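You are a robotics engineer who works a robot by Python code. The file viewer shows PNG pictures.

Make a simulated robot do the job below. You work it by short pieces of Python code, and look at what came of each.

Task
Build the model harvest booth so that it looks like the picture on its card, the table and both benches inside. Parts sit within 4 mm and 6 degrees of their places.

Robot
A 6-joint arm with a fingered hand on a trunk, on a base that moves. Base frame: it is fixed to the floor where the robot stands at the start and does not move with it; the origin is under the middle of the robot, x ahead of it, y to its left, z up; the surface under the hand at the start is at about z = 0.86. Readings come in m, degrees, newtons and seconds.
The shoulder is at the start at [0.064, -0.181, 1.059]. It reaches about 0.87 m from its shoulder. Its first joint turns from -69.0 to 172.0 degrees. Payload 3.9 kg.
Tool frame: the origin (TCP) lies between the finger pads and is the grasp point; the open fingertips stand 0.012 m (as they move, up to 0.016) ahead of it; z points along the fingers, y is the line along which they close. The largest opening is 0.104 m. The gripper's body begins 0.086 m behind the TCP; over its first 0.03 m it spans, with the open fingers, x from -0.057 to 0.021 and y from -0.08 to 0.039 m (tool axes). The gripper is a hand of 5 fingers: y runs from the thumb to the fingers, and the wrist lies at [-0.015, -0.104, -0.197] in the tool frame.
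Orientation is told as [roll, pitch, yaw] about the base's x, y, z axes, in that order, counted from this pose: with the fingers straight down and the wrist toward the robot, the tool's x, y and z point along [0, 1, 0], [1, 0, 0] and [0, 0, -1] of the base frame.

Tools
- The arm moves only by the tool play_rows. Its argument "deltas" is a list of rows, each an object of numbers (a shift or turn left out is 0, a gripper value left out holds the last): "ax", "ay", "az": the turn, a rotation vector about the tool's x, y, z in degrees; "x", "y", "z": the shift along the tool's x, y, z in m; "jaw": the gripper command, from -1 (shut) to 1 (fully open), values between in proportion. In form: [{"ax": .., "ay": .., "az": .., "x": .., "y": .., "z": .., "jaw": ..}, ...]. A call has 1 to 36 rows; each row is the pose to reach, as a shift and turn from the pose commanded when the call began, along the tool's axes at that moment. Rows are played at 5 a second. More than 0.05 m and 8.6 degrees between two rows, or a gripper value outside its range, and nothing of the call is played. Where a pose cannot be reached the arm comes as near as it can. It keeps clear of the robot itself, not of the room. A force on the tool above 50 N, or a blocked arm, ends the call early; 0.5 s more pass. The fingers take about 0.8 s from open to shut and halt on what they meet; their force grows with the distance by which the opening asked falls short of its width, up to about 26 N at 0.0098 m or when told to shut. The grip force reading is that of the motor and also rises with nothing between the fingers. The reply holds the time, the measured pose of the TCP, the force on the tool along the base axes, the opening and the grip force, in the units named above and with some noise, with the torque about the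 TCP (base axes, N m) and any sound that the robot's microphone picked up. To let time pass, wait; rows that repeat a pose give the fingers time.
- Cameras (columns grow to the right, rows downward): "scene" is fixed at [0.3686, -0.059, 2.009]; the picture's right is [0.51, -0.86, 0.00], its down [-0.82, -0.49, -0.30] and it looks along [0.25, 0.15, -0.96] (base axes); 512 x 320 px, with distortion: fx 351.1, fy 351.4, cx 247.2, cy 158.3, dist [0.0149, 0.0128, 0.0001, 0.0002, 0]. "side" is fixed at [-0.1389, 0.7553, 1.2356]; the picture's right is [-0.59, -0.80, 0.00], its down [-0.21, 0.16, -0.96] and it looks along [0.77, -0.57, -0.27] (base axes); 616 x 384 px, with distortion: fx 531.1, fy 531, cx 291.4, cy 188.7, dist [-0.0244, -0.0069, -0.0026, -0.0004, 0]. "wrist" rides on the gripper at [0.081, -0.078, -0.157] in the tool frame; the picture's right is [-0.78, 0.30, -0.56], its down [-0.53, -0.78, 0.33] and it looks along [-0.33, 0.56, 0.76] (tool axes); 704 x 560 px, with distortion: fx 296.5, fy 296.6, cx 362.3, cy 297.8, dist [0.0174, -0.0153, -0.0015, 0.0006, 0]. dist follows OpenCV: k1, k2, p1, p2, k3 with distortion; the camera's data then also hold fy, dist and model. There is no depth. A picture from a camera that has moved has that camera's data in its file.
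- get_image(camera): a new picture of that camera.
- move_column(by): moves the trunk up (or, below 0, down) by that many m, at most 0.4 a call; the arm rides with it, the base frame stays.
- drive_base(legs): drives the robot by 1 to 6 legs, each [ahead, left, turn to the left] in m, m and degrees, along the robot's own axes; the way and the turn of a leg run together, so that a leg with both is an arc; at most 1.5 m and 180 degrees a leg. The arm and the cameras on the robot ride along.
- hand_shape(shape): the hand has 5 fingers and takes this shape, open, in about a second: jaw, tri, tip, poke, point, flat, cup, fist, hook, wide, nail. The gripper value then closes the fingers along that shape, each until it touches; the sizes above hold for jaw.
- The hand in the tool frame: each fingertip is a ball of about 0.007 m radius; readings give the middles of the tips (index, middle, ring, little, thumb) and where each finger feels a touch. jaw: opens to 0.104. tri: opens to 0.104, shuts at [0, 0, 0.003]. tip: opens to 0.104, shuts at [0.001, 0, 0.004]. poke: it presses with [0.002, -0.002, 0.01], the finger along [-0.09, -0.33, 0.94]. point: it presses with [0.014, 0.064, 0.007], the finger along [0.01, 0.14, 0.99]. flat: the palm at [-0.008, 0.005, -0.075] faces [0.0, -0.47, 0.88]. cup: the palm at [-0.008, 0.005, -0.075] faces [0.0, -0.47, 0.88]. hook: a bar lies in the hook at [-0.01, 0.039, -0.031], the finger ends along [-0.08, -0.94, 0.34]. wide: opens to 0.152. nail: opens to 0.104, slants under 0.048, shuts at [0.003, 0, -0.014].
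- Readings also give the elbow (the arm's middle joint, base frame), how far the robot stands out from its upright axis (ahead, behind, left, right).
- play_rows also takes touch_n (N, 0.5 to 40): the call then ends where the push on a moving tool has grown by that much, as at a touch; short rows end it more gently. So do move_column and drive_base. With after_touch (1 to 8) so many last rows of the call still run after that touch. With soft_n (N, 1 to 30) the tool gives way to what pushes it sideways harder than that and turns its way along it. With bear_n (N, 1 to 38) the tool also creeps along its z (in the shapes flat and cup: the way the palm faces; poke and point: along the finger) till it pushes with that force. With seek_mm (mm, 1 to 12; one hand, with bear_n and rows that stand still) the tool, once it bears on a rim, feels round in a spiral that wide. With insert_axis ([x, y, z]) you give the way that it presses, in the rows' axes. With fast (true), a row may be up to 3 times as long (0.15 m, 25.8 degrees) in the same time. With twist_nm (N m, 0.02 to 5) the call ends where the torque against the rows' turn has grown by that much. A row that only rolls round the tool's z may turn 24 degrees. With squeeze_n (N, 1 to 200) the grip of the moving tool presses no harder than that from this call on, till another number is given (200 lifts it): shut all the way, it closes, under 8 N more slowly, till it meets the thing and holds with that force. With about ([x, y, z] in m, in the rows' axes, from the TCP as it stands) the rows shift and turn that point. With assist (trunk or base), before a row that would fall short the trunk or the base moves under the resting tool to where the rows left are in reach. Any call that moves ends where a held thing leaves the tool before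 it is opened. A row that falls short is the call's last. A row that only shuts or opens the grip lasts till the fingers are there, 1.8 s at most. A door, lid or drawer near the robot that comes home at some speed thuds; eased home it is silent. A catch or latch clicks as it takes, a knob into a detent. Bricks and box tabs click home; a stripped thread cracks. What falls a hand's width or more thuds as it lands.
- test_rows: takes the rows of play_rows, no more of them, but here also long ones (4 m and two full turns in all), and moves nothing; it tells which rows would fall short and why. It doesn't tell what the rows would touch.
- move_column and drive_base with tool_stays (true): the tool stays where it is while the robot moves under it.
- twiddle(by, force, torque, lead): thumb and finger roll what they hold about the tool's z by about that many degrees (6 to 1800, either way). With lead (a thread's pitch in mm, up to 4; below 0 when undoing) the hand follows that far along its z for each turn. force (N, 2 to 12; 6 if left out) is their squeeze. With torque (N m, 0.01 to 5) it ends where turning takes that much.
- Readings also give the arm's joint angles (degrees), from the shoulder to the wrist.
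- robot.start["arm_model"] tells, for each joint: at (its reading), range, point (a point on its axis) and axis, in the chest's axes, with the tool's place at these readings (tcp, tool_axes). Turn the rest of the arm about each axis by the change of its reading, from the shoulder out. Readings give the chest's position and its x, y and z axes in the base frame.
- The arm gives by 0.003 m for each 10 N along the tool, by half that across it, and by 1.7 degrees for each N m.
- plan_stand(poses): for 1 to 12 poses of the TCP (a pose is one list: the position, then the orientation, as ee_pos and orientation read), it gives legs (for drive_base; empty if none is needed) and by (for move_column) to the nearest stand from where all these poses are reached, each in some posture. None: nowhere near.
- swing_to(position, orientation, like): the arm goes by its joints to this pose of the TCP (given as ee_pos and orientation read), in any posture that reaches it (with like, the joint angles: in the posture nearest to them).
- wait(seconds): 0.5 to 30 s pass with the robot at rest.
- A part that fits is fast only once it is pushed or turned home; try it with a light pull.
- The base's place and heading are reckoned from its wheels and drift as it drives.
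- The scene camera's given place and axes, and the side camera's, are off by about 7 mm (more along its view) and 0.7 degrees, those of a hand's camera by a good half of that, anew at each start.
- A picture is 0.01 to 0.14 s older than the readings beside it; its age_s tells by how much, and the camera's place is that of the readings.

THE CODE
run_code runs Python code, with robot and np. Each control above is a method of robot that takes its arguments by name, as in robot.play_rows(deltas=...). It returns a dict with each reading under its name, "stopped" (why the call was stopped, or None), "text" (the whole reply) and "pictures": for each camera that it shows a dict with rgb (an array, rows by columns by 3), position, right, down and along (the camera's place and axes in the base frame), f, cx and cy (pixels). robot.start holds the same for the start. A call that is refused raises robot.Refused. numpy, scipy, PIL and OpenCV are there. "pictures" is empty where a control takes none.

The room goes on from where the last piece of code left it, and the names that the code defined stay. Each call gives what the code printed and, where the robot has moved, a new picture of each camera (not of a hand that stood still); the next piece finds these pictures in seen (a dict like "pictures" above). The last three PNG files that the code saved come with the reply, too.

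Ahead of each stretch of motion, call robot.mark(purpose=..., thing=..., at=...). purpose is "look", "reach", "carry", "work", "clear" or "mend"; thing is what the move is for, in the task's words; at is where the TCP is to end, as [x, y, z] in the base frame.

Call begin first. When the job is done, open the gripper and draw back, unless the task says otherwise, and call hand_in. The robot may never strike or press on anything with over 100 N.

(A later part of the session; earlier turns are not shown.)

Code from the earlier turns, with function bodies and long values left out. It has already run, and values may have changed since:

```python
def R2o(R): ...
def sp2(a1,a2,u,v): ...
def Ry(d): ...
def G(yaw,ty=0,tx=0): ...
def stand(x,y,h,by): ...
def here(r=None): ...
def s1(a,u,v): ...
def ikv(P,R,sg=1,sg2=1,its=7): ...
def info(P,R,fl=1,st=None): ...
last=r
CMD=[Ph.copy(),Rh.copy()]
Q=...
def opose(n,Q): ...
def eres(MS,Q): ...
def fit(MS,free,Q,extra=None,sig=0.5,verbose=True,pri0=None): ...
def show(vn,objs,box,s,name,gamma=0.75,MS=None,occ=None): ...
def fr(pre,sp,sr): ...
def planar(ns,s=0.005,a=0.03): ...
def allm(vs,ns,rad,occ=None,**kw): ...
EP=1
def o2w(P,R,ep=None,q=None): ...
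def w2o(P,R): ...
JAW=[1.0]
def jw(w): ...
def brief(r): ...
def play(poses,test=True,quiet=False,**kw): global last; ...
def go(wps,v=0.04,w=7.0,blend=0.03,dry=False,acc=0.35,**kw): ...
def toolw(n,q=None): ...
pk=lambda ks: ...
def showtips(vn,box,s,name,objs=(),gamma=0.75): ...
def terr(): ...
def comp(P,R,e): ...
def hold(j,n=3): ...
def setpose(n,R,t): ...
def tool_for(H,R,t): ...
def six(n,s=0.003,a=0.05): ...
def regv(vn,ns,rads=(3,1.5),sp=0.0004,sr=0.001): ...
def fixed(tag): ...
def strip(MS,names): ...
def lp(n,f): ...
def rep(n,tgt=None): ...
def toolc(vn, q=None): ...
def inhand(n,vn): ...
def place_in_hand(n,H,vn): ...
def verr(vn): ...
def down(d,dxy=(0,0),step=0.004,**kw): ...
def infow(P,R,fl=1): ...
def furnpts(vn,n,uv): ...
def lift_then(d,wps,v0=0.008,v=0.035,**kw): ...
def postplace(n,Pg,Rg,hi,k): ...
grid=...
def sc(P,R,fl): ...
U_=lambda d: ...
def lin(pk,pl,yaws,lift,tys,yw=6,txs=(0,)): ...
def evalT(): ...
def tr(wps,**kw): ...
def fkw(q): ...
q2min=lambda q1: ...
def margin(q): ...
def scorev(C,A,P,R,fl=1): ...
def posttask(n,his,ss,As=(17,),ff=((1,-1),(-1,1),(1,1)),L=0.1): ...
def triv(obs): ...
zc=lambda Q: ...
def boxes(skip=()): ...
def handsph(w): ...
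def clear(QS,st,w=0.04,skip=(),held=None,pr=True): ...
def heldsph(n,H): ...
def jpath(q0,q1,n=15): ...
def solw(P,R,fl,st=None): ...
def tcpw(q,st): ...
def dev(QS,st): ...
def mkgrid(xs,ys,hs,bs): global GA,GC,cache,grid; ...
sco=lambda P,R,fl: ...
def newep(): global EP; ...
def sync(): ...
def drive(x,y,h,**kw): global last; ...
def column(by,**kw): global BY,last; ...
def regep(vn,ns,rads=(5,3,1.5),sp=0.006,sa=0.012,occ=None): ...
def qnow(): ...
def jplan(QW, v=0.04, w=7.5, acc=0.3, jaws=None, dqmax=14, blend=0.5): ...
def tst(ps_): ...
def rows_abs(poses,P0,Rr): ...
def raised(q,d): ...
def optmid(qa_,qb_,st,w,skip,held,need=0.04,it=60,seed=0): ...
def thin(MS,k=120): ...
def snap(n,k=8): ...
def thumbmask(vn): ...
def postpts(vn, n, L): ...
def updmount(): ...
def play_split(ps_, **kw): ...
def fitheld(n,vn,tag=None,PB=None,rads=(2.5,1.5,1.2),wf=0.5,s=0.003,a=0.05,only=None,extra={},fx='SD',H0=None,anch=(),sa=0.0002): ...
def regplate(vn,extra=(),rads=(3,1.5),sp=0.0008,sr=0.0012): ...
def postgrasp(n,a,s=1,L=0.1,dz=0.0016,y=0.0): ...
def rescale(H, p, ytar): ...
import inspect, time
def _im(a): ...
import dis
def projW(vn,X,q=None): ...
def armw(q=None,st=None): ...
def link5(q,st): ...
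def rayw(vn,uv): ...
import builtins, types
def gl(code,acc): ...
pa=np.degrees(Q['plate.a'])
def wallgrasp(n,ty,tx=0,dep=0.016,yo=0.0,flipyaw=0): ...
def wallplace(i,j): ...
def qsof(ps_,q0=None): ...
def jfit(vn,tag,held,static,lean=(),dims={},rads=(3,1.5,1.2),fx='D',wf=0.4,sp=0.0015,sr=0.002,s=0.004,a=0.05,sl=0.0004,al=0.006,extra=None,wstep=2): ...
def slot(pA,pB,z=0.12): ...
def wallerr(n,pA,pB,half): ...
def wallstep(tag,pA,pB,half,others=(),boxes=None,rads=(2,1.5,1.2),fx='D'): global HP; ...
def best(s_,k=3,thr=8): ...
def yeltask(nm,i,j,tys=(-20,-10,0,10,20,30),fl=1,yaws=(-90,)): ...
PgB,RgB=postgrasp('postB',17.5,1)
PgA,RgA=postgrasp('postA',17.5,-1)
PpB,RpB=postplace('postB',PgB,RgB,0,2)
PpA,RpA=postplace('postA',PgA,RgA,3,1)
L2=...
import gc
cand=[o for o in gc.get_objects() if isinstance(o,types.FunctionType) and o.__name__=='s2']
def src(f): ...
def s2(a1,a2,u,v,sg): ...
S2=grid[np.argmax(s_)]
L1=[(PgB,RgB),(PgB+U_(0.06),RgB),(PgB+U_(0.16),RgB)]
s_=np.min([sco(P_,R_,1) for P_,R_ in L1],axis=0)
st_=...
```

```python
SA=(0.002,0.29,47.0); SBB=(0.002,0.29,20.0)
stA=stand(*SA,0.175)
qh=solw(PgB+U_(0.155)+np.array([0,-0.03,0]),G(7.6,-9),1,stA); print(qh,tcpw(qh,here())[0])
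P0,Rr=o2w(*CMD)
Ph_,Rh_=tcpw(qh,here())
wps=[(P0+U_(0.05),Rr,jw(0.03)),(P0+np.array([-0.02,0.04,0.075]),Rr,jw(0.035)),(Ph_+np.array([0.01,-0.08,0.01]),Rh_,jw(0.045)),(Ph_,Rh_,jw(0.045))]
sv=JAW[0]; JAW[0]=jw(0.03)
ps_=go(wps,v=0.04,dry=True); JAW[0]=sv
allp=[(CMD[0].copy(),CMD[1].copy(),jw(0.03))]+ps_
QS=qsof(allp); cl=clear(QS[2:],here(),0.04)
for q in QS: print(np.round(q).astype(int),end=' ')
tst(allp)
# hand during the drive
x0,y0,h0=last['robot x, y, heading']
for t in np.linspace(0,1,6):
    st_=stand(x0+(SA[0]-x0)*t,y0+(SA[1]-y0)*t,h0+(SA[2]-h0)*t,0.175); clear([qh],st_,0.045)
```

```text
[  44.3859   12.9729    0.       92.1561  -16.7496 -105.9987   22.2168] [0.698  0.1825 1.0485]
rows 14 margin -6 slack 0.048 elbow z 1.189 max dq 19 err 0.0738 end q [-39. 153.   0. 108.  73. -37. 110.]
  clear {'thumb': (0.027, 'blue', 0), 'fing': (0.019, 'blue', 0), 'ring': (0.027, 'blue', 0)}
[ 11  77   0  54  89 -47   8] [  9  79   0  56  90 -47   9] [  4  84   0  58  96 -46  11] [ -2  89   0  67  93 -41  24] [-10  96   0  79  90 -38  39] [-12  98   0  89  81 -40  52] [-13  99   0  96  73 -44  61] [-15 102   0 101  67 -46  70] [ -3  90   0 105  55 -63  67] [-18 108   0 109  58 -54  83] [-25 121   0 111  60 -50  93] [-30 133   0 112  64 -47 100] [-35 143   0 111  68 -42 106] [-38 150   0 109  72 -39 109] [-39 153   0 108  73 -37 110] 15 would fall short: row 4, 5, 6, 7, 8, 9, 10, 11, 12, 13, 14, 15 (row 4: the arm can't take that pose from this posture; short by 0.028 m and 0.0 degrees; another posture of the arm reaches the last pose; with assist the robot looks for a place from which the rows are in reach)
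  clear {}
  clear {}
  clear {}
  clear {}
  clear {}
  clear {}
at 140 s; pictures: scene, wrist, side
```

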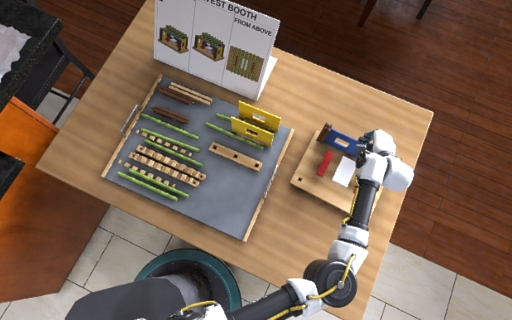

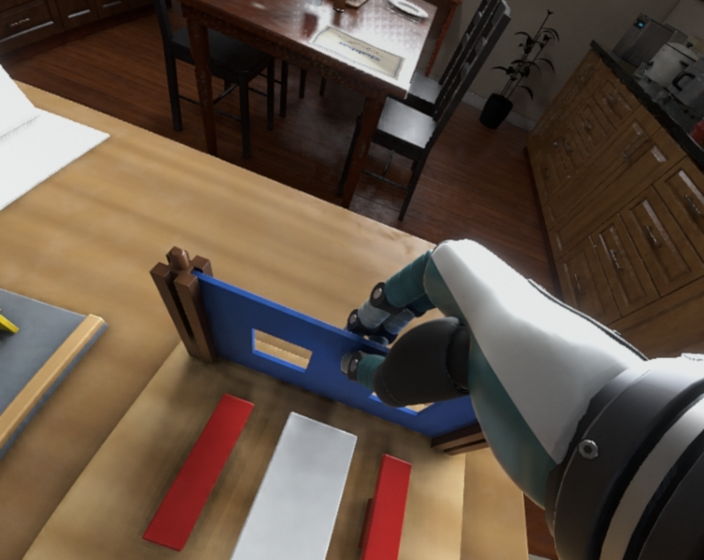

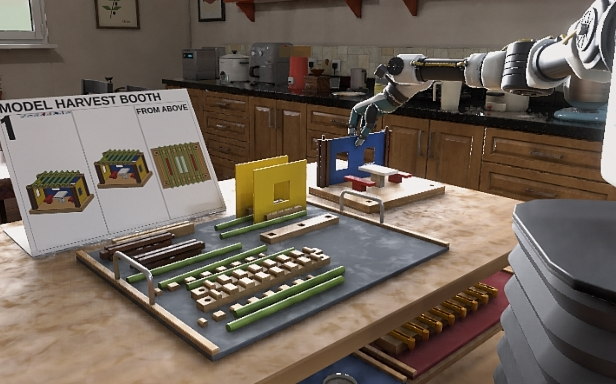

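```python
q_a=solw(P0+np.array([0,0.022,0.042]),Rr,1); print(qnow(),q_a)
qm=(q_a+qh)/2; print(tcpw(qm,here())[0])
QS,ps_=jplan([qnow(),q_a,qh],v=0.04,w=7.5,jaws=[jw(0.03),jw(0.03),jw(0.045)])
allp=[(CMD[0].copy(),CMD[1].copy(),jw(0.03))]+list(ps_)
cl=clear(QS,here(),0.03)
for p_,q in zip(ps_,QS): print(np.round(o2w(p_[0],p_[1])[0],3),np.round(R2o(p_[1])),np.round(q).astype(int))
tst(allp)
```

```text
[ 10.5597  77.1673   0.      54.4949  88.6094 -47.4337   8.1122] [  2.7516  84.6995   0.      62.0187  93.0794 -44.7327  16.7541]
[0.7809 0.0016 0.9019]
  clear {'thumb': (-0.009, 'yelN', 9), 'fing': (-0.011, 'post1', 5), 'ring': (-0.01, 'blue', 4), 'palm': (-0.008, 'post1', 6)}
[ 0.848 -0.188  0.991] [20. -3.  0.] [  9  79   0  56  90 -47  10]
[ 0.847 -0.176  1.009] [19. -3.  1.] [  5  82   0  60  91 -46  15]
[ 0.834 -0.154  0.988] [17. -0.  3.] [  6  80   0  64  85 -49  17]
[ 0.821 -0.133  0.958] [15.  3.  6.] [  9  74   0  66  77 -53  18]
[ 0.809 -0.107  0.932] [12.  5.  9.] [ 12  69   0  69  69 -58  18]
[ 0.799 -0.076  0.913] [ 9.  7. 11.] [ 16  63   0  71  59 -64  18]
[ 0.79  -0.041  0.902] [ 6.  8. 13.] [ 19  56   0  74  49 -69  19]
[ 0.782 -0.003  0.901] [ 2.  8. 14.] [ 23  50   0  77  39 -75  19]
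[0.774 0.033 0.91 ] [-1.  8. 14.] [ 27  43   0  79  30 -80  20]
[0.766 0.068 0.925] [-3.  7. 13.] [ 30  37   0  82  21 -85  20]
[0.757 0.098 0.946] [-6.  5. 12.] [ 33  32   0  84  12 -90  21]
[0.745 0.125 0.971] [-7.  4. 10.] [ 36  27   0  86   4 -94  21]
[0.73  0.149 0.998] [-8.  2.  8.] [ 39  22   0  89  -4 -99  22]
[0.715 0.167 1.023] [-8.  1.  5.] [  42   17    0   90  -10 -102   22]
[0.704 0.178 1.04 ] [-8. -0.  3.] [  44   14    0   92  -15 -105   22]
[0.698 0.183 1.048] [-8. -1.  2.] [  44   13    0   92  -17 -106   22]
17 every row is in reach
at 140 s; pictures: scene, wrist, side
```

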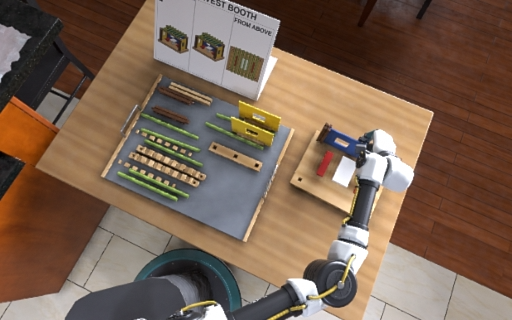

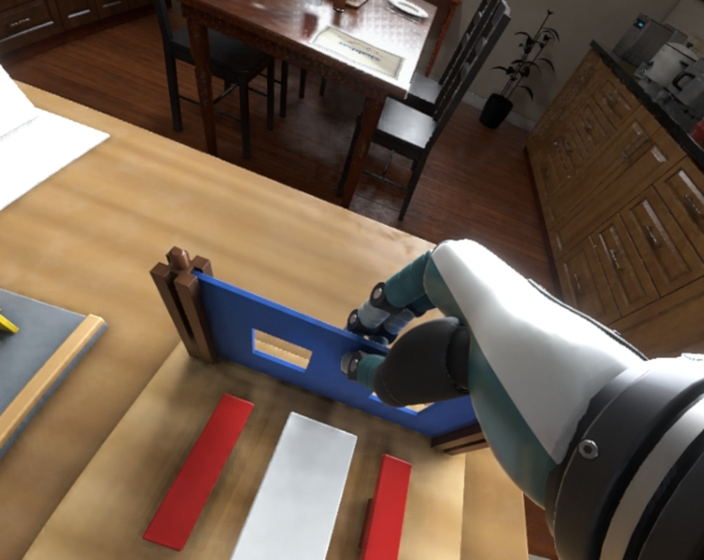

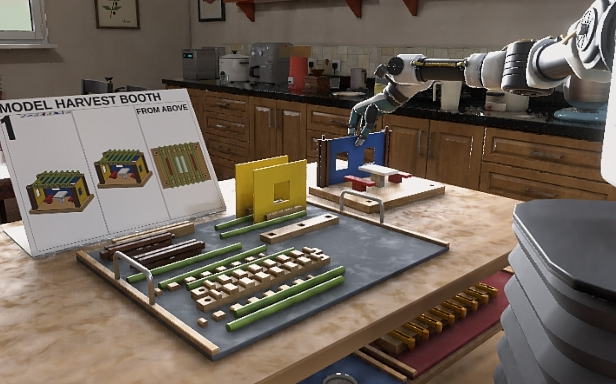

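```python
wps=[(P0+np.array([0,0.012,0.032]),Rr,jw(0.03)),(P0+np.array([0.0,0.07,0.075]),Rr,jw(0.033)),(P0+np.array([-0.03,0.2,0.08]),G(2,14),jw(0.04)),(Ph_,Rh_,jw(0.045))]
sv=JAW[0]; JAW[0]=jw(0.03)
ps_=go(wps,v=0.04,dry=True,blend=0.015); JAW[0]=sv
allp=[(CMD[0].copy(),CMD[1].copy(),jw(0.03))]+ps_
QS=qsof(allp); cl=clear(QS[3:],here(),0.032)
for p_,q in zip(allp,QS): print(np.round(o2w(p_[0],p_[1])[0],3),np.round(R2o(p_[1])),np.round(q).astype(int))
tst(allp)
```

```text
rows 14 margin 9 slack 0.050 elbow z 1.030 max dq 12 err 0.0000 end q [  44.   13.    0.   92.  -17. -106.   22.]
  clear {'thumb': (0.035, 'blue', 0), 'fing': (0.032, 'blue', 0)}
[ 0.847 -0.192  0.98 ] [20. -3.  1.] [ 11  77   0  54  89 -47   8]
[ 0.847 -0.187  0.992] [20. -3.  1.] [  8  79   0  57  90 -47  10]
[ 0.847 -0.175  1.014] [20. -3.  1.] [  4  83   0  61  92 -45  15]
[ 0.847 -0.146  1.037] [20. -3.  1.] [  2  86   0  67  90 -44  23]
[ 0.845 -0.114  1.054] [19. -3.  1.] [  9  83   0  72  80 -50  30]
[ 0.837 -0.078  1.056] [18. -2.  1.] [ 16  77   0  77  68 -58  36]
[ 0.829 -0.042  1.058] [16. -1.  1.] [ 23  69   0  81  57 -68  38]
[ 0.821 -0.005  1.059] [15. -0.  1.] [ 30  61   0  83  47 -77  38]
[0.804 0.027 1.058] [12. -0.  1.] [ 33  55   0  87  39 -84  39]
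[0.783 0.058 1.057] [ 8. -0.  2.] [ 35  48   0  91  30 -91  39]
[0.762 0.089 1.055] [ 4. -0.  2.] [ 38  40   0  94  19 -98  36]
[0.741 0.12  1.053] [ 0. -0.  2.] [  40   31    0   95    7 -102   32]
[0.72  0.15  1.051] [-4. -1.  2.] [  42   22    0   94   -5 -105   27]
[0.705 0.172 1.049] [-7. -1.  2.] [  44   16    0   93  -13 -106   24]
[0.698 0.183 1.048] [-8. -1.  2.] [  44   13    0   92  -17 -106   22]
15 every row is in reach
at 140 s; pictures: scene, wrist, side
```

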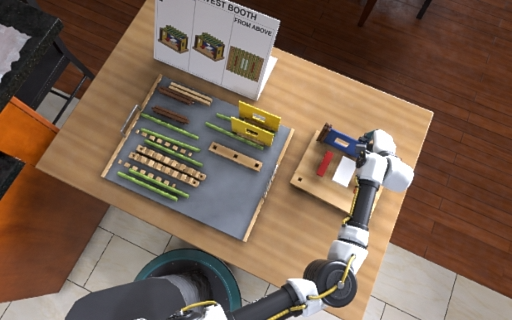

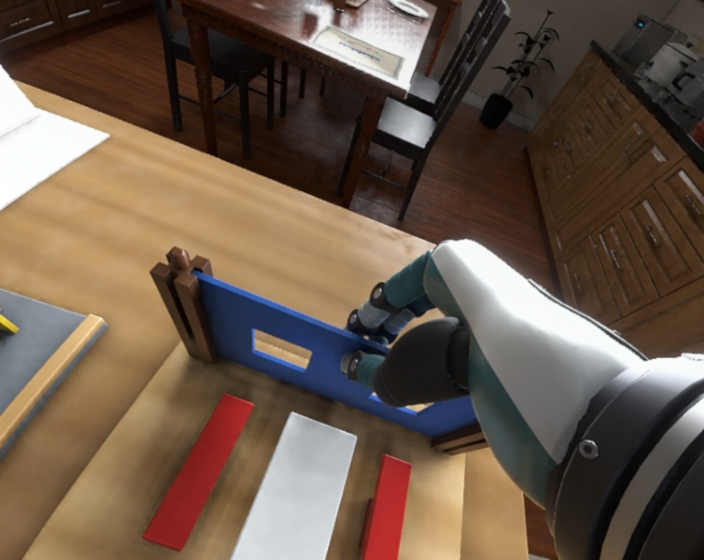

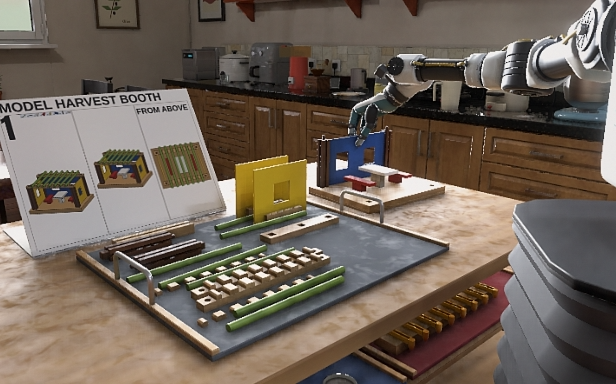

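```python
Rt1=Rr@Ry(-4); Rt2=Rr@Ry(-11)
wps=[(P0+np.array([0,0.012,0.032]),Rt1,jw(0.03)),(P0+np.array([0.0,0.07,0.075]),Rt2,jw(0.033)),(P0+np.array([-0.03,0.2,0.08]),G(2,3),jw(0.04)),(Ph_,Rh_,jw(0.045))]
sv=JAW[0]; JAW[0]=jw(0.03)
ps_=go(wps,v=0.04,dry=True,blend=0.015); JAW[0]=sv
allp=[(CMD[0].copy(),CMD[1].copy(),jw(0.03))]+ps_
QS=qsof(allp); cl=clear(QS[3:],here(),0.032)
print([int(q[1]) for q in QS], R2o(Rt2))
assert max(q[1] for q in QS)<83 and min(v[0] for v in cl.values())>0.025
robot.mark(purpose="clear",thing="blue wall",at=[float(v) for v in allp[4][0]])
r=play(allp)
if last['stopped'] is None:
    robot.mark(purpose="reach",thing="post",at=[float(v) for v in w2o(PgB,RgB)[0]])
    drive(*SA); sync()
    snap('W41'); fixed('41')
    print(last['joint angles'],EP)
    show('W41',['postA','postB','pole5','pole4','pole3'],(0,0,704,560),2,'a.png')
    show('D41',['plate','post1','post2','blue'],(300,115,400,200),11,'b.png')
```

```text
rows 14 margin -6 slack 0.053 elbow z 1.190 max dq 13 err 0.0000 end q [-39. 153.   0. 108.  73. -37. 110.]
  clear {'thumb': (0.035, 'blue', 0), 'fing': (0.033, 'blue', 0)}
[77, 79, 84, 94, 100, 105, 111, 117, 121, 125, 130, 136, 144, 149, 152] [ 8.6563 -3.332   1.4005]
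Traceback (most recent call last):
  File "code124", line 8, in <module>
    assert max(q[1] for q in QS)<83 and min(v[0] for v in cl.values())>0.025
           ^^^^^^^^^^^^^^^^^^^^^^^^^^^^^^^^^^^^^^^^^^^^^^^^^^^^^^^^^^^^^^^^^
AssertionError
at 140 s; pictures: none, as the robot has not moved
```

```python
for dx1,dx2,dx3 in ((0.003,0.015,-0.01),(0.004,0.022,0.0)):
    wps=[(P0+np.array([dx1,0.008,0.032]),Rr,jw(0.03)),(P0+np.array([dx2,0.065,0.072]),Rr,jw(0.033)),(P0+np.array([dx3,0.2,0.08]),G(2,14),jw(0.04)),(Ph_,Rh_,jw(0.045))]
    sv=JAW[0]; JAW[0]=jw(0.03)
    ps_=go(wps,v=0.04,dry=True,blend=0.015); JAW[0]=sv
    allp=[(CMD[0].copy(),CMD[1].copy(),jw(0.03))]+ps_
    QS=qsof(allp); cl=clear(QS[3:],here(),0.032); clear(QS[:3],here(),0.03)
    print([int(q[1]) for q in QS],[int(q[0]) for q in QS])
```

```text
rows 14 margin 9 slack 0.048 elbow z 1.030 max dq 11 err 0.0000 end q [  44.   13.    0.   92.  -17. -106.   22.]
  clear {'thumb': (0.03, 'blue', 0), 'fing': (0.039, 'post1', 2)}
  clear {'thumb': (0.016, 'blue', 1), 'fing': (0.01, 'blue', 0), 'ring': (0.0, 'blue', 0), 'palm': (0.032, 'blue', 0)}
[77, 78, 79, 75, 71, 67, 61, 55, 50, 45, 38, 30, 21, 15, 12] [10, 10, 12, 21, 27, 29, 34, 39, 38, 38, 39, 41, 42, 43, 44]
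rows 14 margin 9 slack 0.048 elbow z 1.030 max dq 13 err 0.0000 end q [  44.   13.    0.   92.  -17. -106.   22.]
  clear {'thumb': (0.029, 'blue', 0)}
  clear {'thumb': (0.015, 'blue', 1), 'fing': (0.01, 'blue', 0), 'ring': (0.0, 'blue', 0), 'palm': (0.032, 'blue', 0)}
[77, 78, 77, 72, 67, 64, 58, 52, 49, 44, 37, 29, 21, 15, 12] [10, 11, 15, 27, 34, 35, 38, 42, 41, 40, 40, 41, 43, 44, 44]
at 140 s; pictures: none, as the robot has not moved
```

```python
dx1,dx2,dx3=0.003,0.015,-0.01
wps=[(P0+np.array([dx1,0.008,0.032]),Rr,jw(0.03)),(P0+np.array([dx2,0.065,0.072]),Rr,jw(0.033)),(P0+np.array([dx3,0.2,0.08]),G(2,14),jw(0.04)),(Ph_,Rh_,jw(0.045))]
sv=JAW[0]; JAW[0]=jw(0.03)
ps_=go(wps,v=0.04,dry=True,blend=0.015); JAW[0]=sv
allp=[(CMD[0].copy(),CMD[1].copy(),jw(0.03))]+ps_
robot.mark(purpose="clear",thing="blue wall",at=[float(v) for v in allp[4][0]])
r=play(allp)
print(last['joint angles'])
if last['stopped'] is None:
    robot.mark(purpose="reach",thing="post",at=[float(v) for v in w2o(PgB,RgB)[0]])
    drive(*SA); sync()
    snap('W41'); fixed('41')
    print(last['joint angles'],EP)
    show('W41',['postA','postB','pole5','pole4','pole3'],(0,0,704,560),2,'a.png')
    show('D41',['plate','post1','post2','blue'],(300,115,400,200),11,'b.png')
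```

```text
rows 14 margin 9 slack 0.048 elbow z 1.030 max dq 11 err 0.0000 end q [  44.   13.    0.   92.  -17. -106.   22.]
{'stopped': None, 'clock': 145.2, 'ee_pos': [0.7005, 0.1712, 1.0497], 'orientation': [-7.8, -0.5, 2.2], 'ft_force': [-0.2, 0.1, 0.2], 'torque': [0.02, 0.0, 0.02], 'gripper_width': 0.0433, 'grasp_force': 0.0}
fingertips: [[0.0094, 0.0291, 0.0033], [-0.0089, 0.0295, 0.0034], [-0.0254, -0.0067, -0.0553], [-0.0376, -0.0087, -0.0619], [-0.0002, -0.0303, 0.0029]]
joints allow a turn about the tool's z of: [50.0, -90.0]
[44.3, 13.1, 0.0, 93.1, -16.8, -106.9, 22.3]
drive None [0.0002, 0.2901, 46.4] [0.6627, 0.4175, 1.0491] [-7.7, -0.4, 6.2]
[44.3, 13.1, 0.0, 93.2, -16.7, -106.9, 22.3] 4
at 148 s; pictures: scene, wrist, side, a.png, b.png
```

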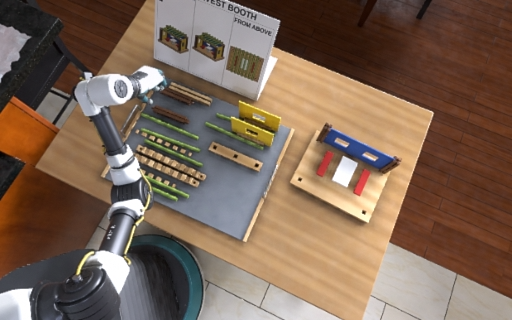

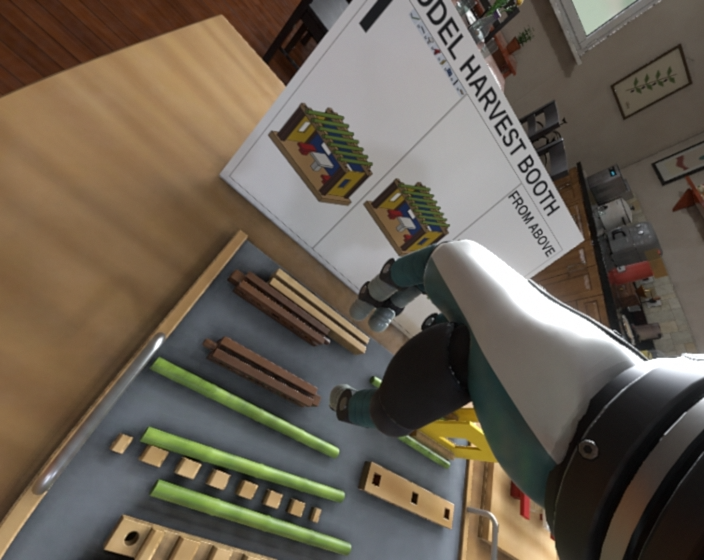

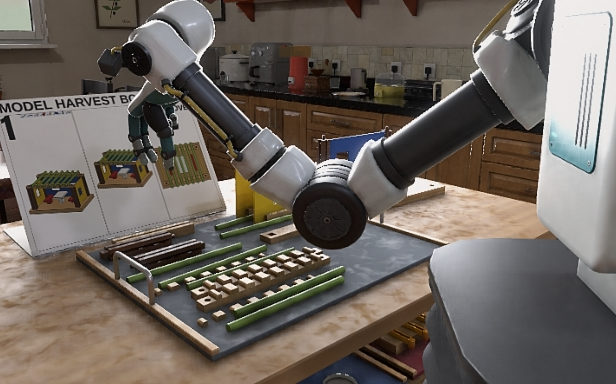

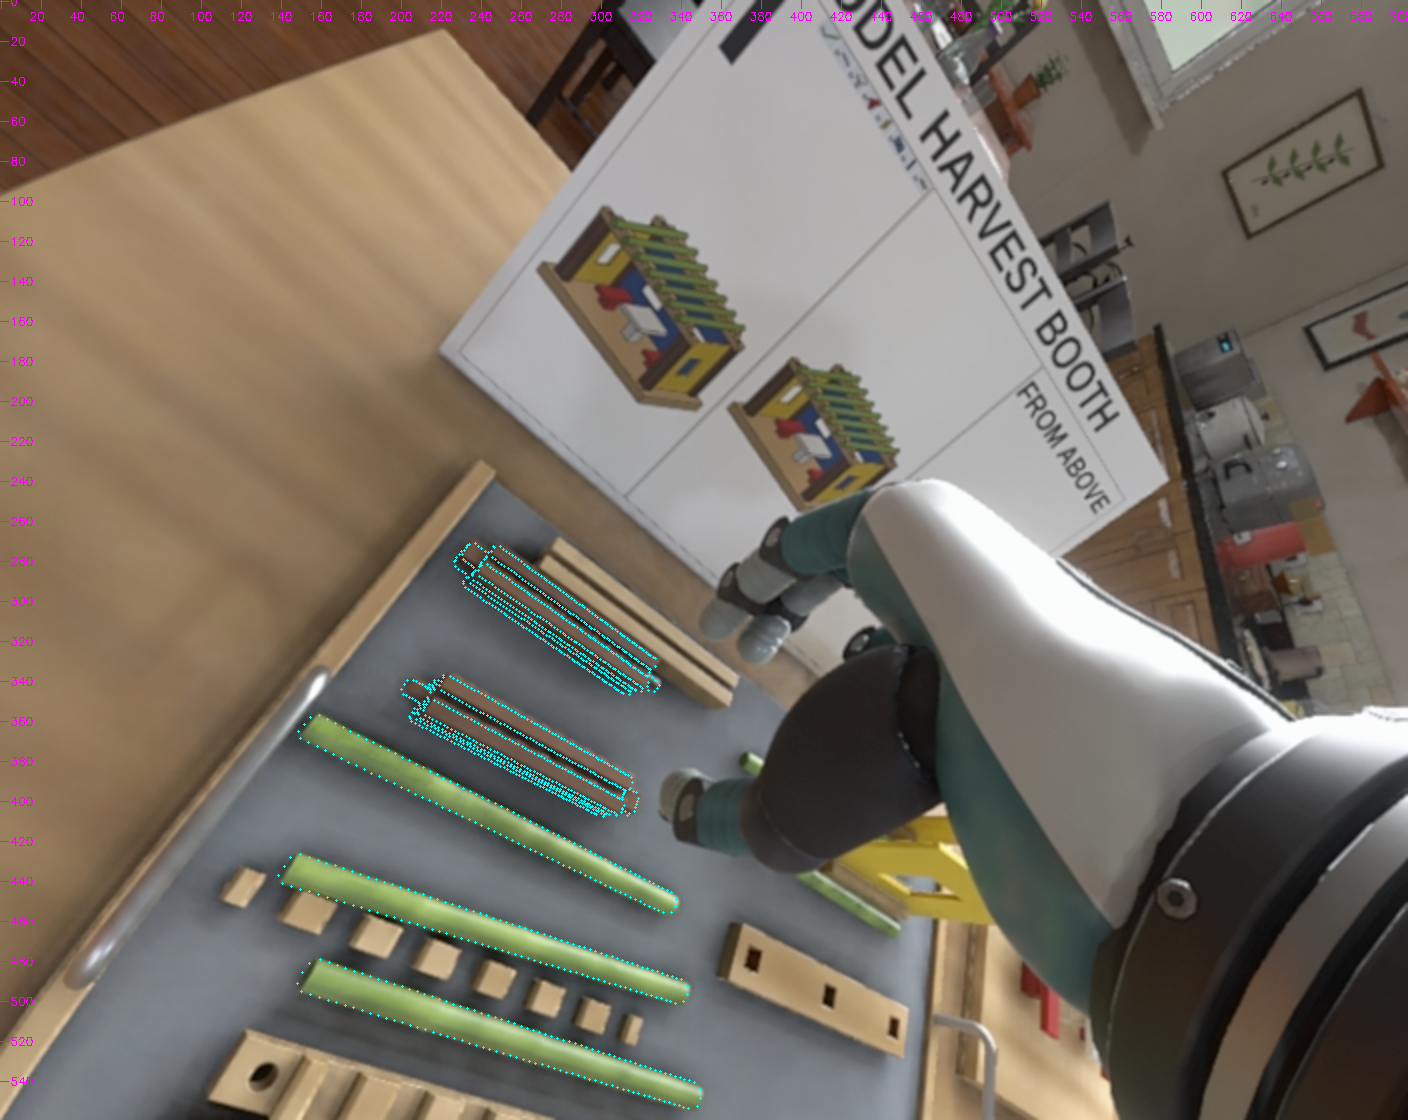

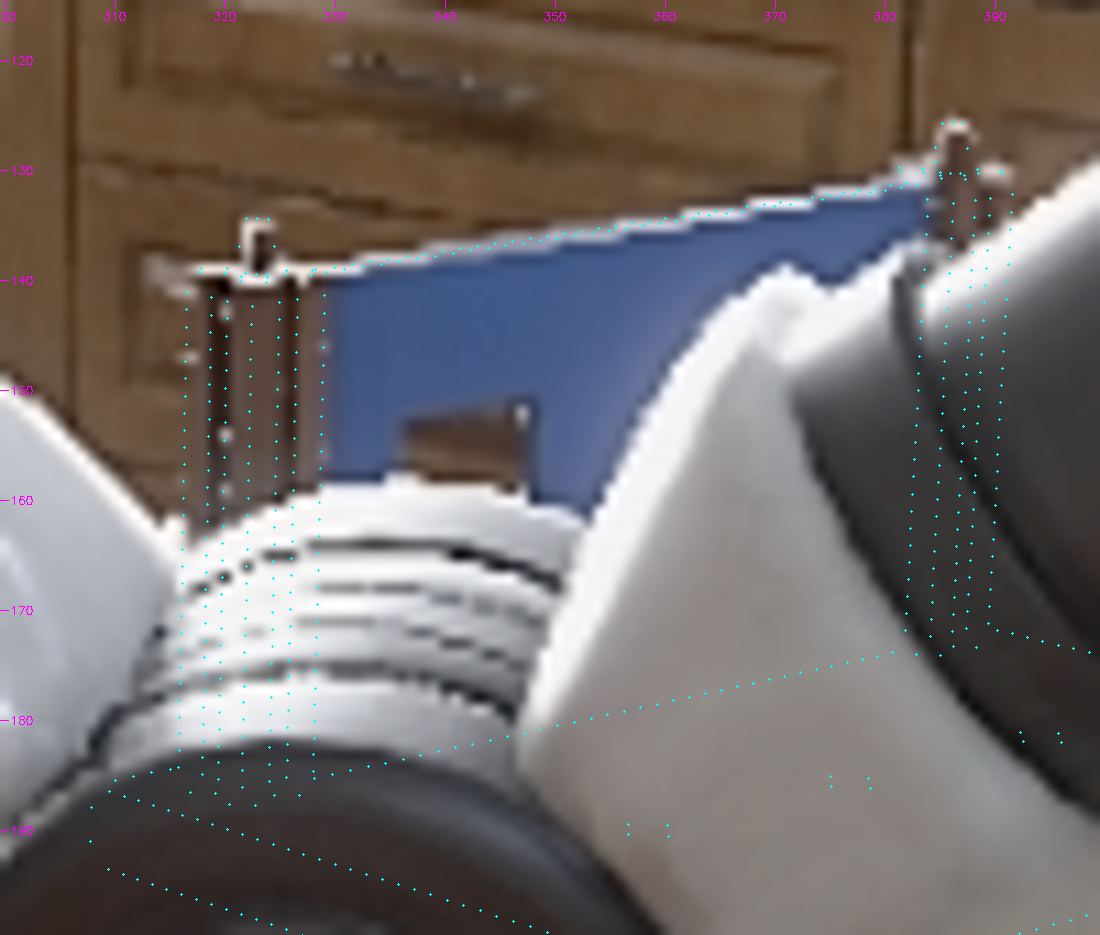

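```python
regep('W41',['postA','postB','beam1'])
for rad in (3,1.5,1.2):
    M_=allm(['W41'],['postA','postB','pole3','pole4','pole5','beam1'],rad,step=3)+allm(['W33','W34'],['postA','postB','pole5'],rad,step=3)
    F_=allm(['S35','D35'],['postA','postB','pole3','pole4','pole5','beam1'],1.5,step=3,silonly=True)
    for m in F_: m['w']=m['w']*0.4
    fit(M_+F_,{**planar(['pole3','pole4','pole5'],0.003,0.02),**planar(['postA','postB'],0.001,0.005),**fr('W41:',0.001,0.002)},Q,verbose=False)
print('  '.join('%s/%s:%d/%.2f'%(m['v'],m['o'],len(m['w']),np.median(np.abs(e_))) for m,e_ in zip(M_+F_,eres(M_+F_,Q))))
for nm in ['postA','postB','pole3','pole4','pole5']: rep(nm)
print(np.round([Q['W41:%d'%i] for i in range(6)],4))
show('W41',['postA','postB','pole5','pole4','pole3','beam1'],(100,250,400,560),4,'a.png')
PgB,RgB=postgrasp('postB',17.5,1)
R5,t5=opose('pole5',Q); print(R5.T@(PgB-t5))
```

```text
W41 epoch 4 [-0.0016  0.0129  0.0152] reg [-0.      0.     -0.0011  0.0004 -0.0011  0.    ] 455 0.26
W41/postA:224/0.18  W41/postB:210/0.24  W41/pole3:122/0.14  W41/pole4:126/0.25  W41/pole5:126/0.14  W41/beam1:117/0.30  W33/postA:245/0.36  W33/postB:332/0.30  W33/pole5:52/0.23  W34/postA:312/0.27  W34/postB:400/0.28  W34/pole5:36/0.16  S35/postA:55/0.43  S35/postB:49/0.40  S35/pole3:44/0.71  S35/pole4:44/0.54  S35/pole5:44/0.48  S35/beam1:113/0.19  D35/postA:96/0.27  D35/postB:102/0.18  D35/pole3:52/0.22  D35/pole4:71/0.30  D35/pole5:76/0.43  D35/beam1:67/0.19
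postA [0.7288 0.5039 0.8787] [ 96.06 -90.     0.  ]
postB [0.6717 0.3597 0.8787] [-82.37 -90.     0.  ]
pole3 [0.5532 0.3345 0.8736] [0.   0.   5.99]
pole4 [0.5868 0.3688 0.8736] [0.   0.   9.25]
pole5 [0.6282 0.4005 0.8736] [0.   0.   6.08]
[-0.0015  0.0008 -0.0012 -0.0005 -0.0051  0.0008]
[0.0361 0.0558 0.0098]
at 148 s; pictures: a.png
```

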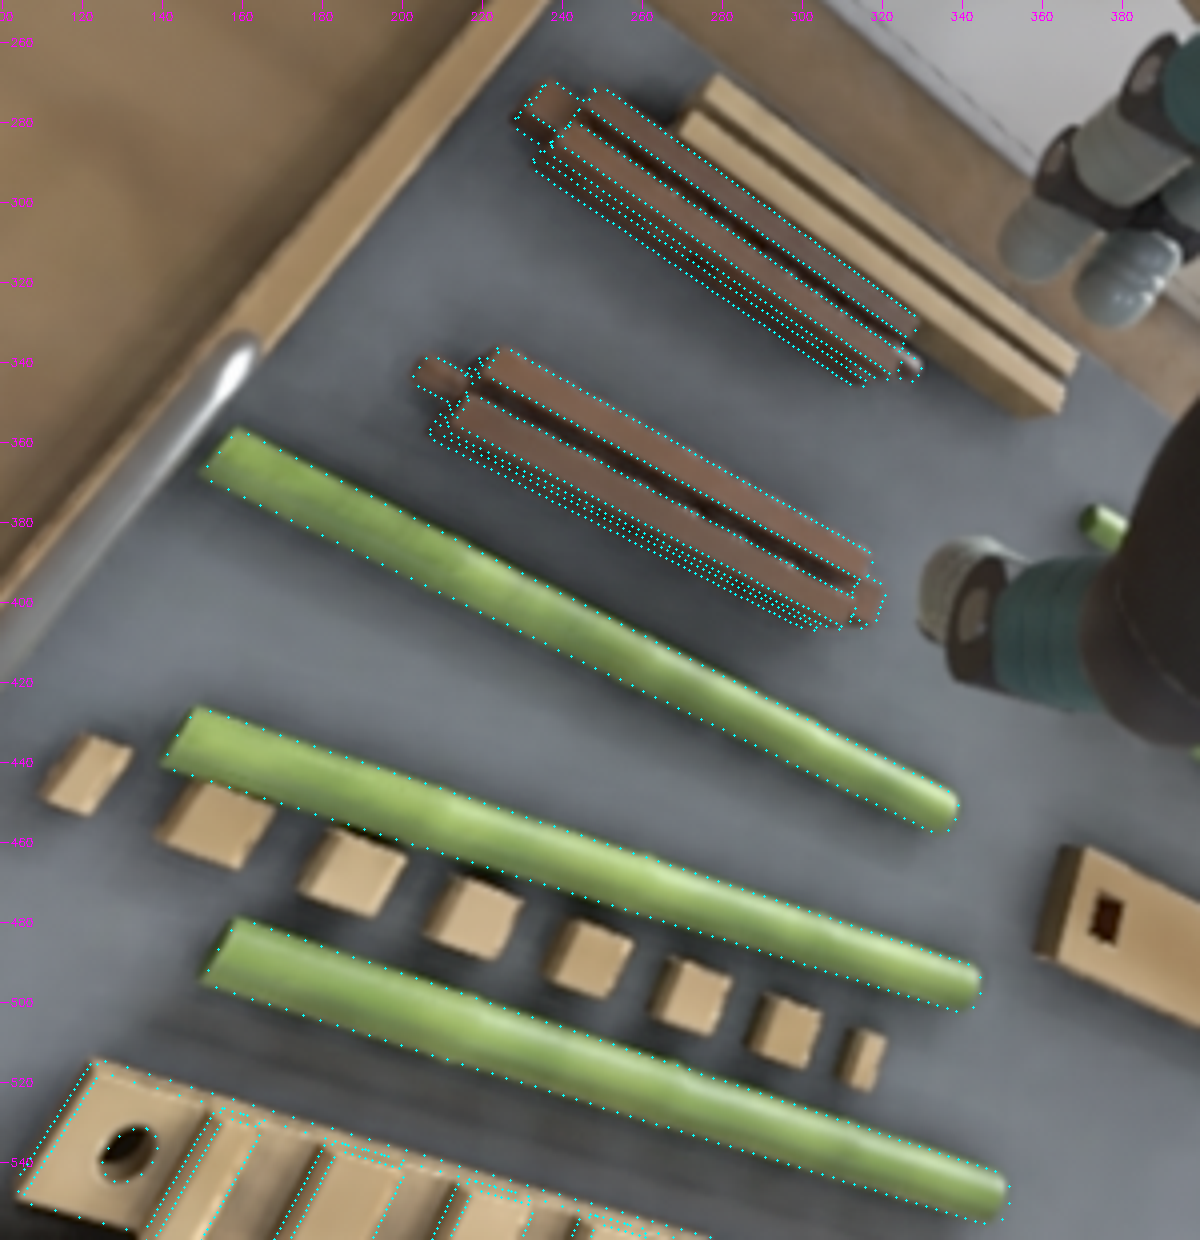

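```python
n='postB'
e=verr('W41'); print(e)
Pc,Rc=comp(PgB,RgB,e)
ps_=go([(Pc+U_(0.075),Rc,jw(0.032)),(Pc+U_(0.028),Rc,jw(0.027))],v=0.03,dry=True)
QS=qsof(ps_+[(*w2o(Pc,Rc),0)]); cl=clear(QS,here(),0.027,skip=('postB',))
r=play(ps_)
snap('W42')
regv('W42',['postA','postB','pole5','pole4'],sp=0.0015,sr=0.003)
print(verr('W42'))
showtips('W42',(200,250,450,480),5,'a.png',objs=['postA','postB','pole5'])
```

```text
(array([ 0.    ,  0.0017, -0.0009]), array([[ 1.    , -0.0007, -0.0048],
       [ 0.0007,  1.    , -0.0002],
       [ 0.0048,  0.0002,  1.    ]]))
rows 7 margin 10 slack 0.094 elbow z 0.998 max dq 5 err 0.0000 end q [ 38.   6.   0.  74. -29. -88.  27.]
  clear {'thumb': (0.001, 'pole5', 7), 'fing': (0.006, 'tray', 7)}
{'stopped': None, 'clock': 149.4, 'ee_pos': [0.6671, 0.4455, 0.9098], 'orientation': [-17.5, 0.3, 6.6], 'ft_force': [-0.2, 0.7, -0.6], 'torque': [0.03, 0.02, -0.02], 'gripper_width': 0.0274, 'grasp_force': 0.1}
fingertips: [[0.0078, 0.0203, 0.004], [-0.009, 0.0204, 0.004], [-0.0254, -0.0067, -0.0553], [-0.0366, -0.0082, -0.0626], [0.0004, -0.0205, 0.0029]]
joints allow a turn about the tool's z of: [70.0, -110.0]
W42 reg [ 0.0005  0.0009 -0.0008 -0.     -0.0012  0.0011] 379 0.21
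(array([ 0.0014,  0.0007, -0.0019]), array([[ 1.    , -0.0002,  0.0007],
       [ 0.0002,  1.    ,  0.0017],
       [-0.0007, -0.0017,  1.    ]]))
at 149 s; pictures: scene, wrist, side, a.png
```

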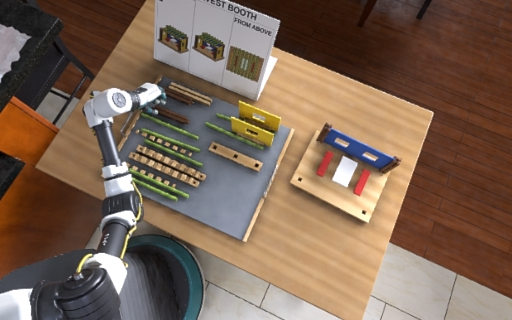

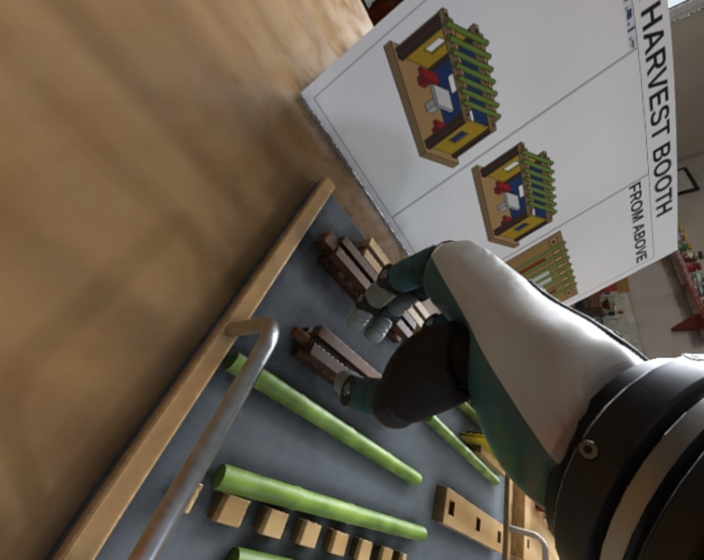

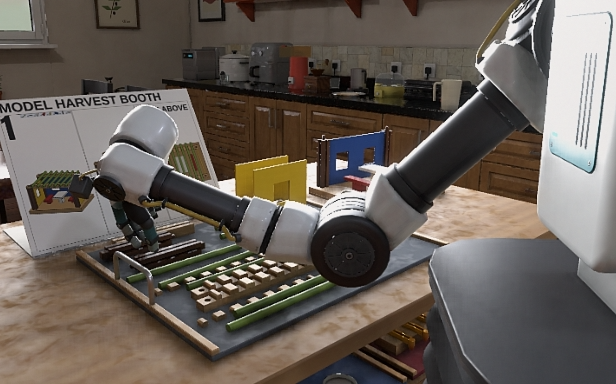

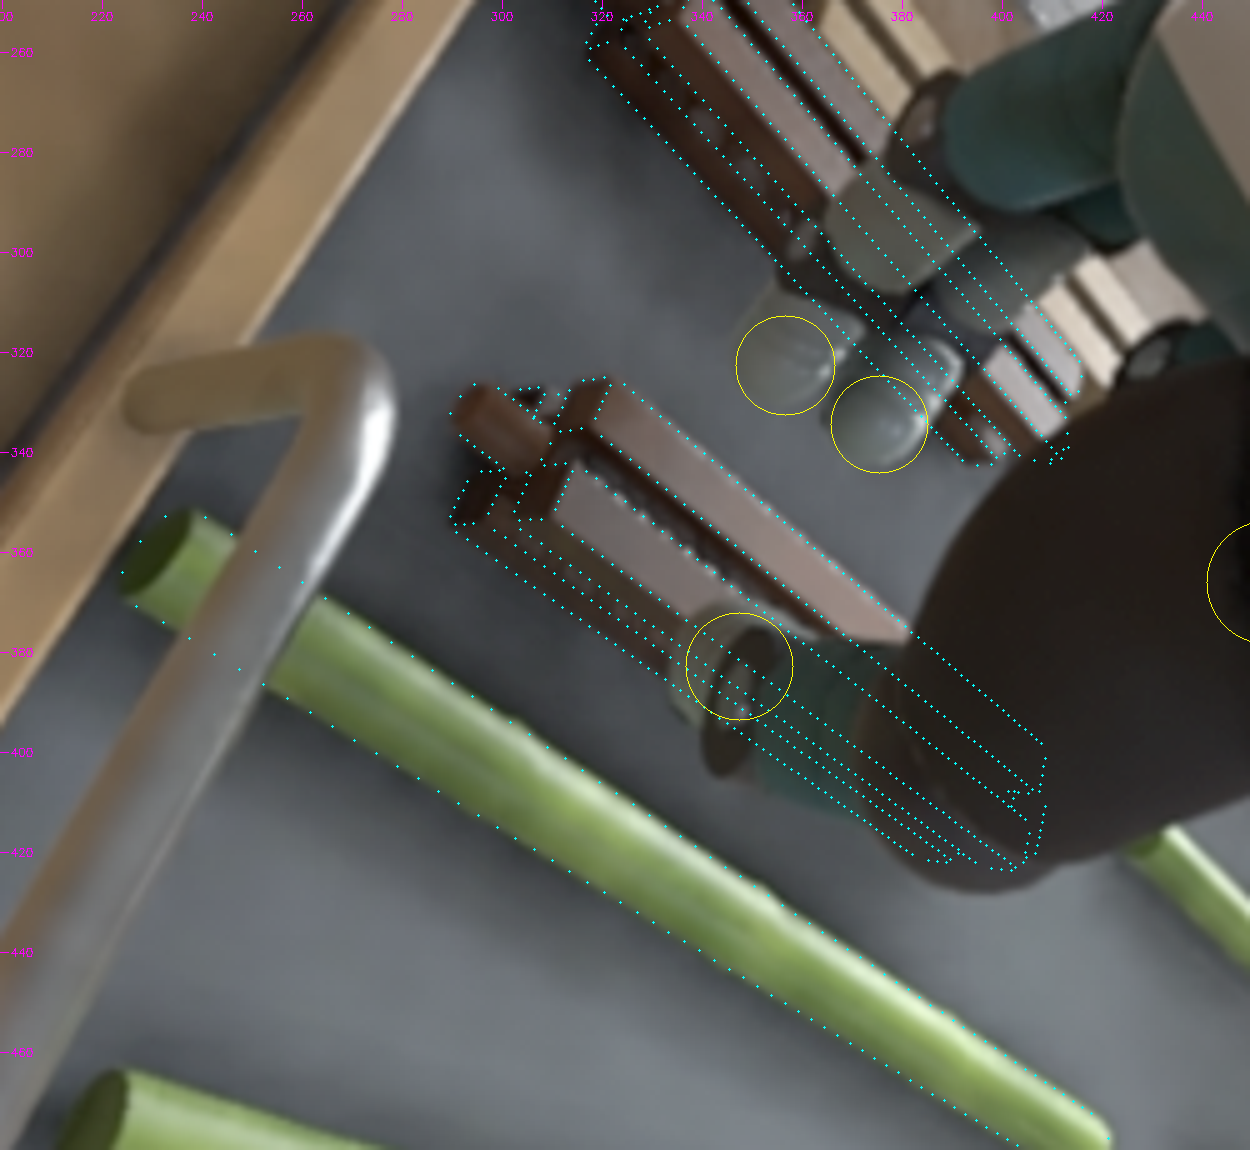

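```python
e=verr('W42')
Pc,Rc=comp(PgB,RgB,e)
ps_=go([(Pc+U_(0.018),Rc,jw(0.027)),(Pc,Rc,jw(0.027))],v=0.005,dry=True,blend=0.003)
r=play(ps_,touch_n=3)
if last['stopped'] is None:
    r=play(hold(-1,1),squeeze_n=18)
snap('W43'); fixed('43')
thumbmask('W43')
regv('W43',['postA','pole5','pole4'],sp=0.0015,sr=0.003)
print(toolc('W43')[0],PgB)
show('W43',['postA','postB','pole5'],(230,280,450,460),6,'a.png')
```

```text
rows 8 margin 19 slack 0.087 elbow z 0.991 max dq 1 err 0.0000 end q [ 36.   5.   0.  72. -30. -84.  29.]
{'stopped': None, 'clock': 151.5, 'ee_pos': [0.6649, 0.4462, 0.8858], 'orientation': [-17.3, 0.1, 6.6], 'ft_force': [0.8, 0.0, 0.3], 'torque': [0.0, -0.01, 0.01], 'gripper_width': 0.0277, 'grasp_force': 0.0}
fingertips: [[0.0078, 0.0203, 0.004], [-0.009, 0.0204, 0.004], [-0.0254, -0.0067, -0.0553], [-0.0366, -0.0082, -0.0626], [0.0, -0.0217, 0.0034]]
joints allow a turn about the tool's z of: [60.0, -110.0]
{'stopped': None, 'clock': 152.5, 'ee_pos': [0.6649, 0.4467, 0.8859], 'orientation': [-17.3, 0.1, 6.6], 'ft_force': [0.7, -0.1, 0.1], 'torque': [0.01, 0.0, -0.01], 'gripper_width': 0.0187, 'grasp_force': 18.3}
mean force: [-0.28, 0.2, 0.43]
fingertips: [[0.009, 0.0154, 0.0039], [-0.0078, 0.0165, 0.0045], [-0.0248, -0.0069, -0.0563], [-0.0365, -0.0086, -0.0633], [0.0013, -0.0176, 0.003]]
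touch: [[0.0089, 0.0109, 0.0039], [-0.0082, 0.0101, 0.004], -, -, [0.0019, -0.0113, 0.0028]]
joints allow a turn about the tool's z of: [60.0, -110.0]
W43 reg [ 0.0005  0.0001 -0.0004 -0.0005 -0.0006  0.0022] 277 0.21
[0.6579 0.4601 0.8845] [0.6583 0.4598 0.8834]
at 152 s; pictures: scene, wrist, side, a.png
```

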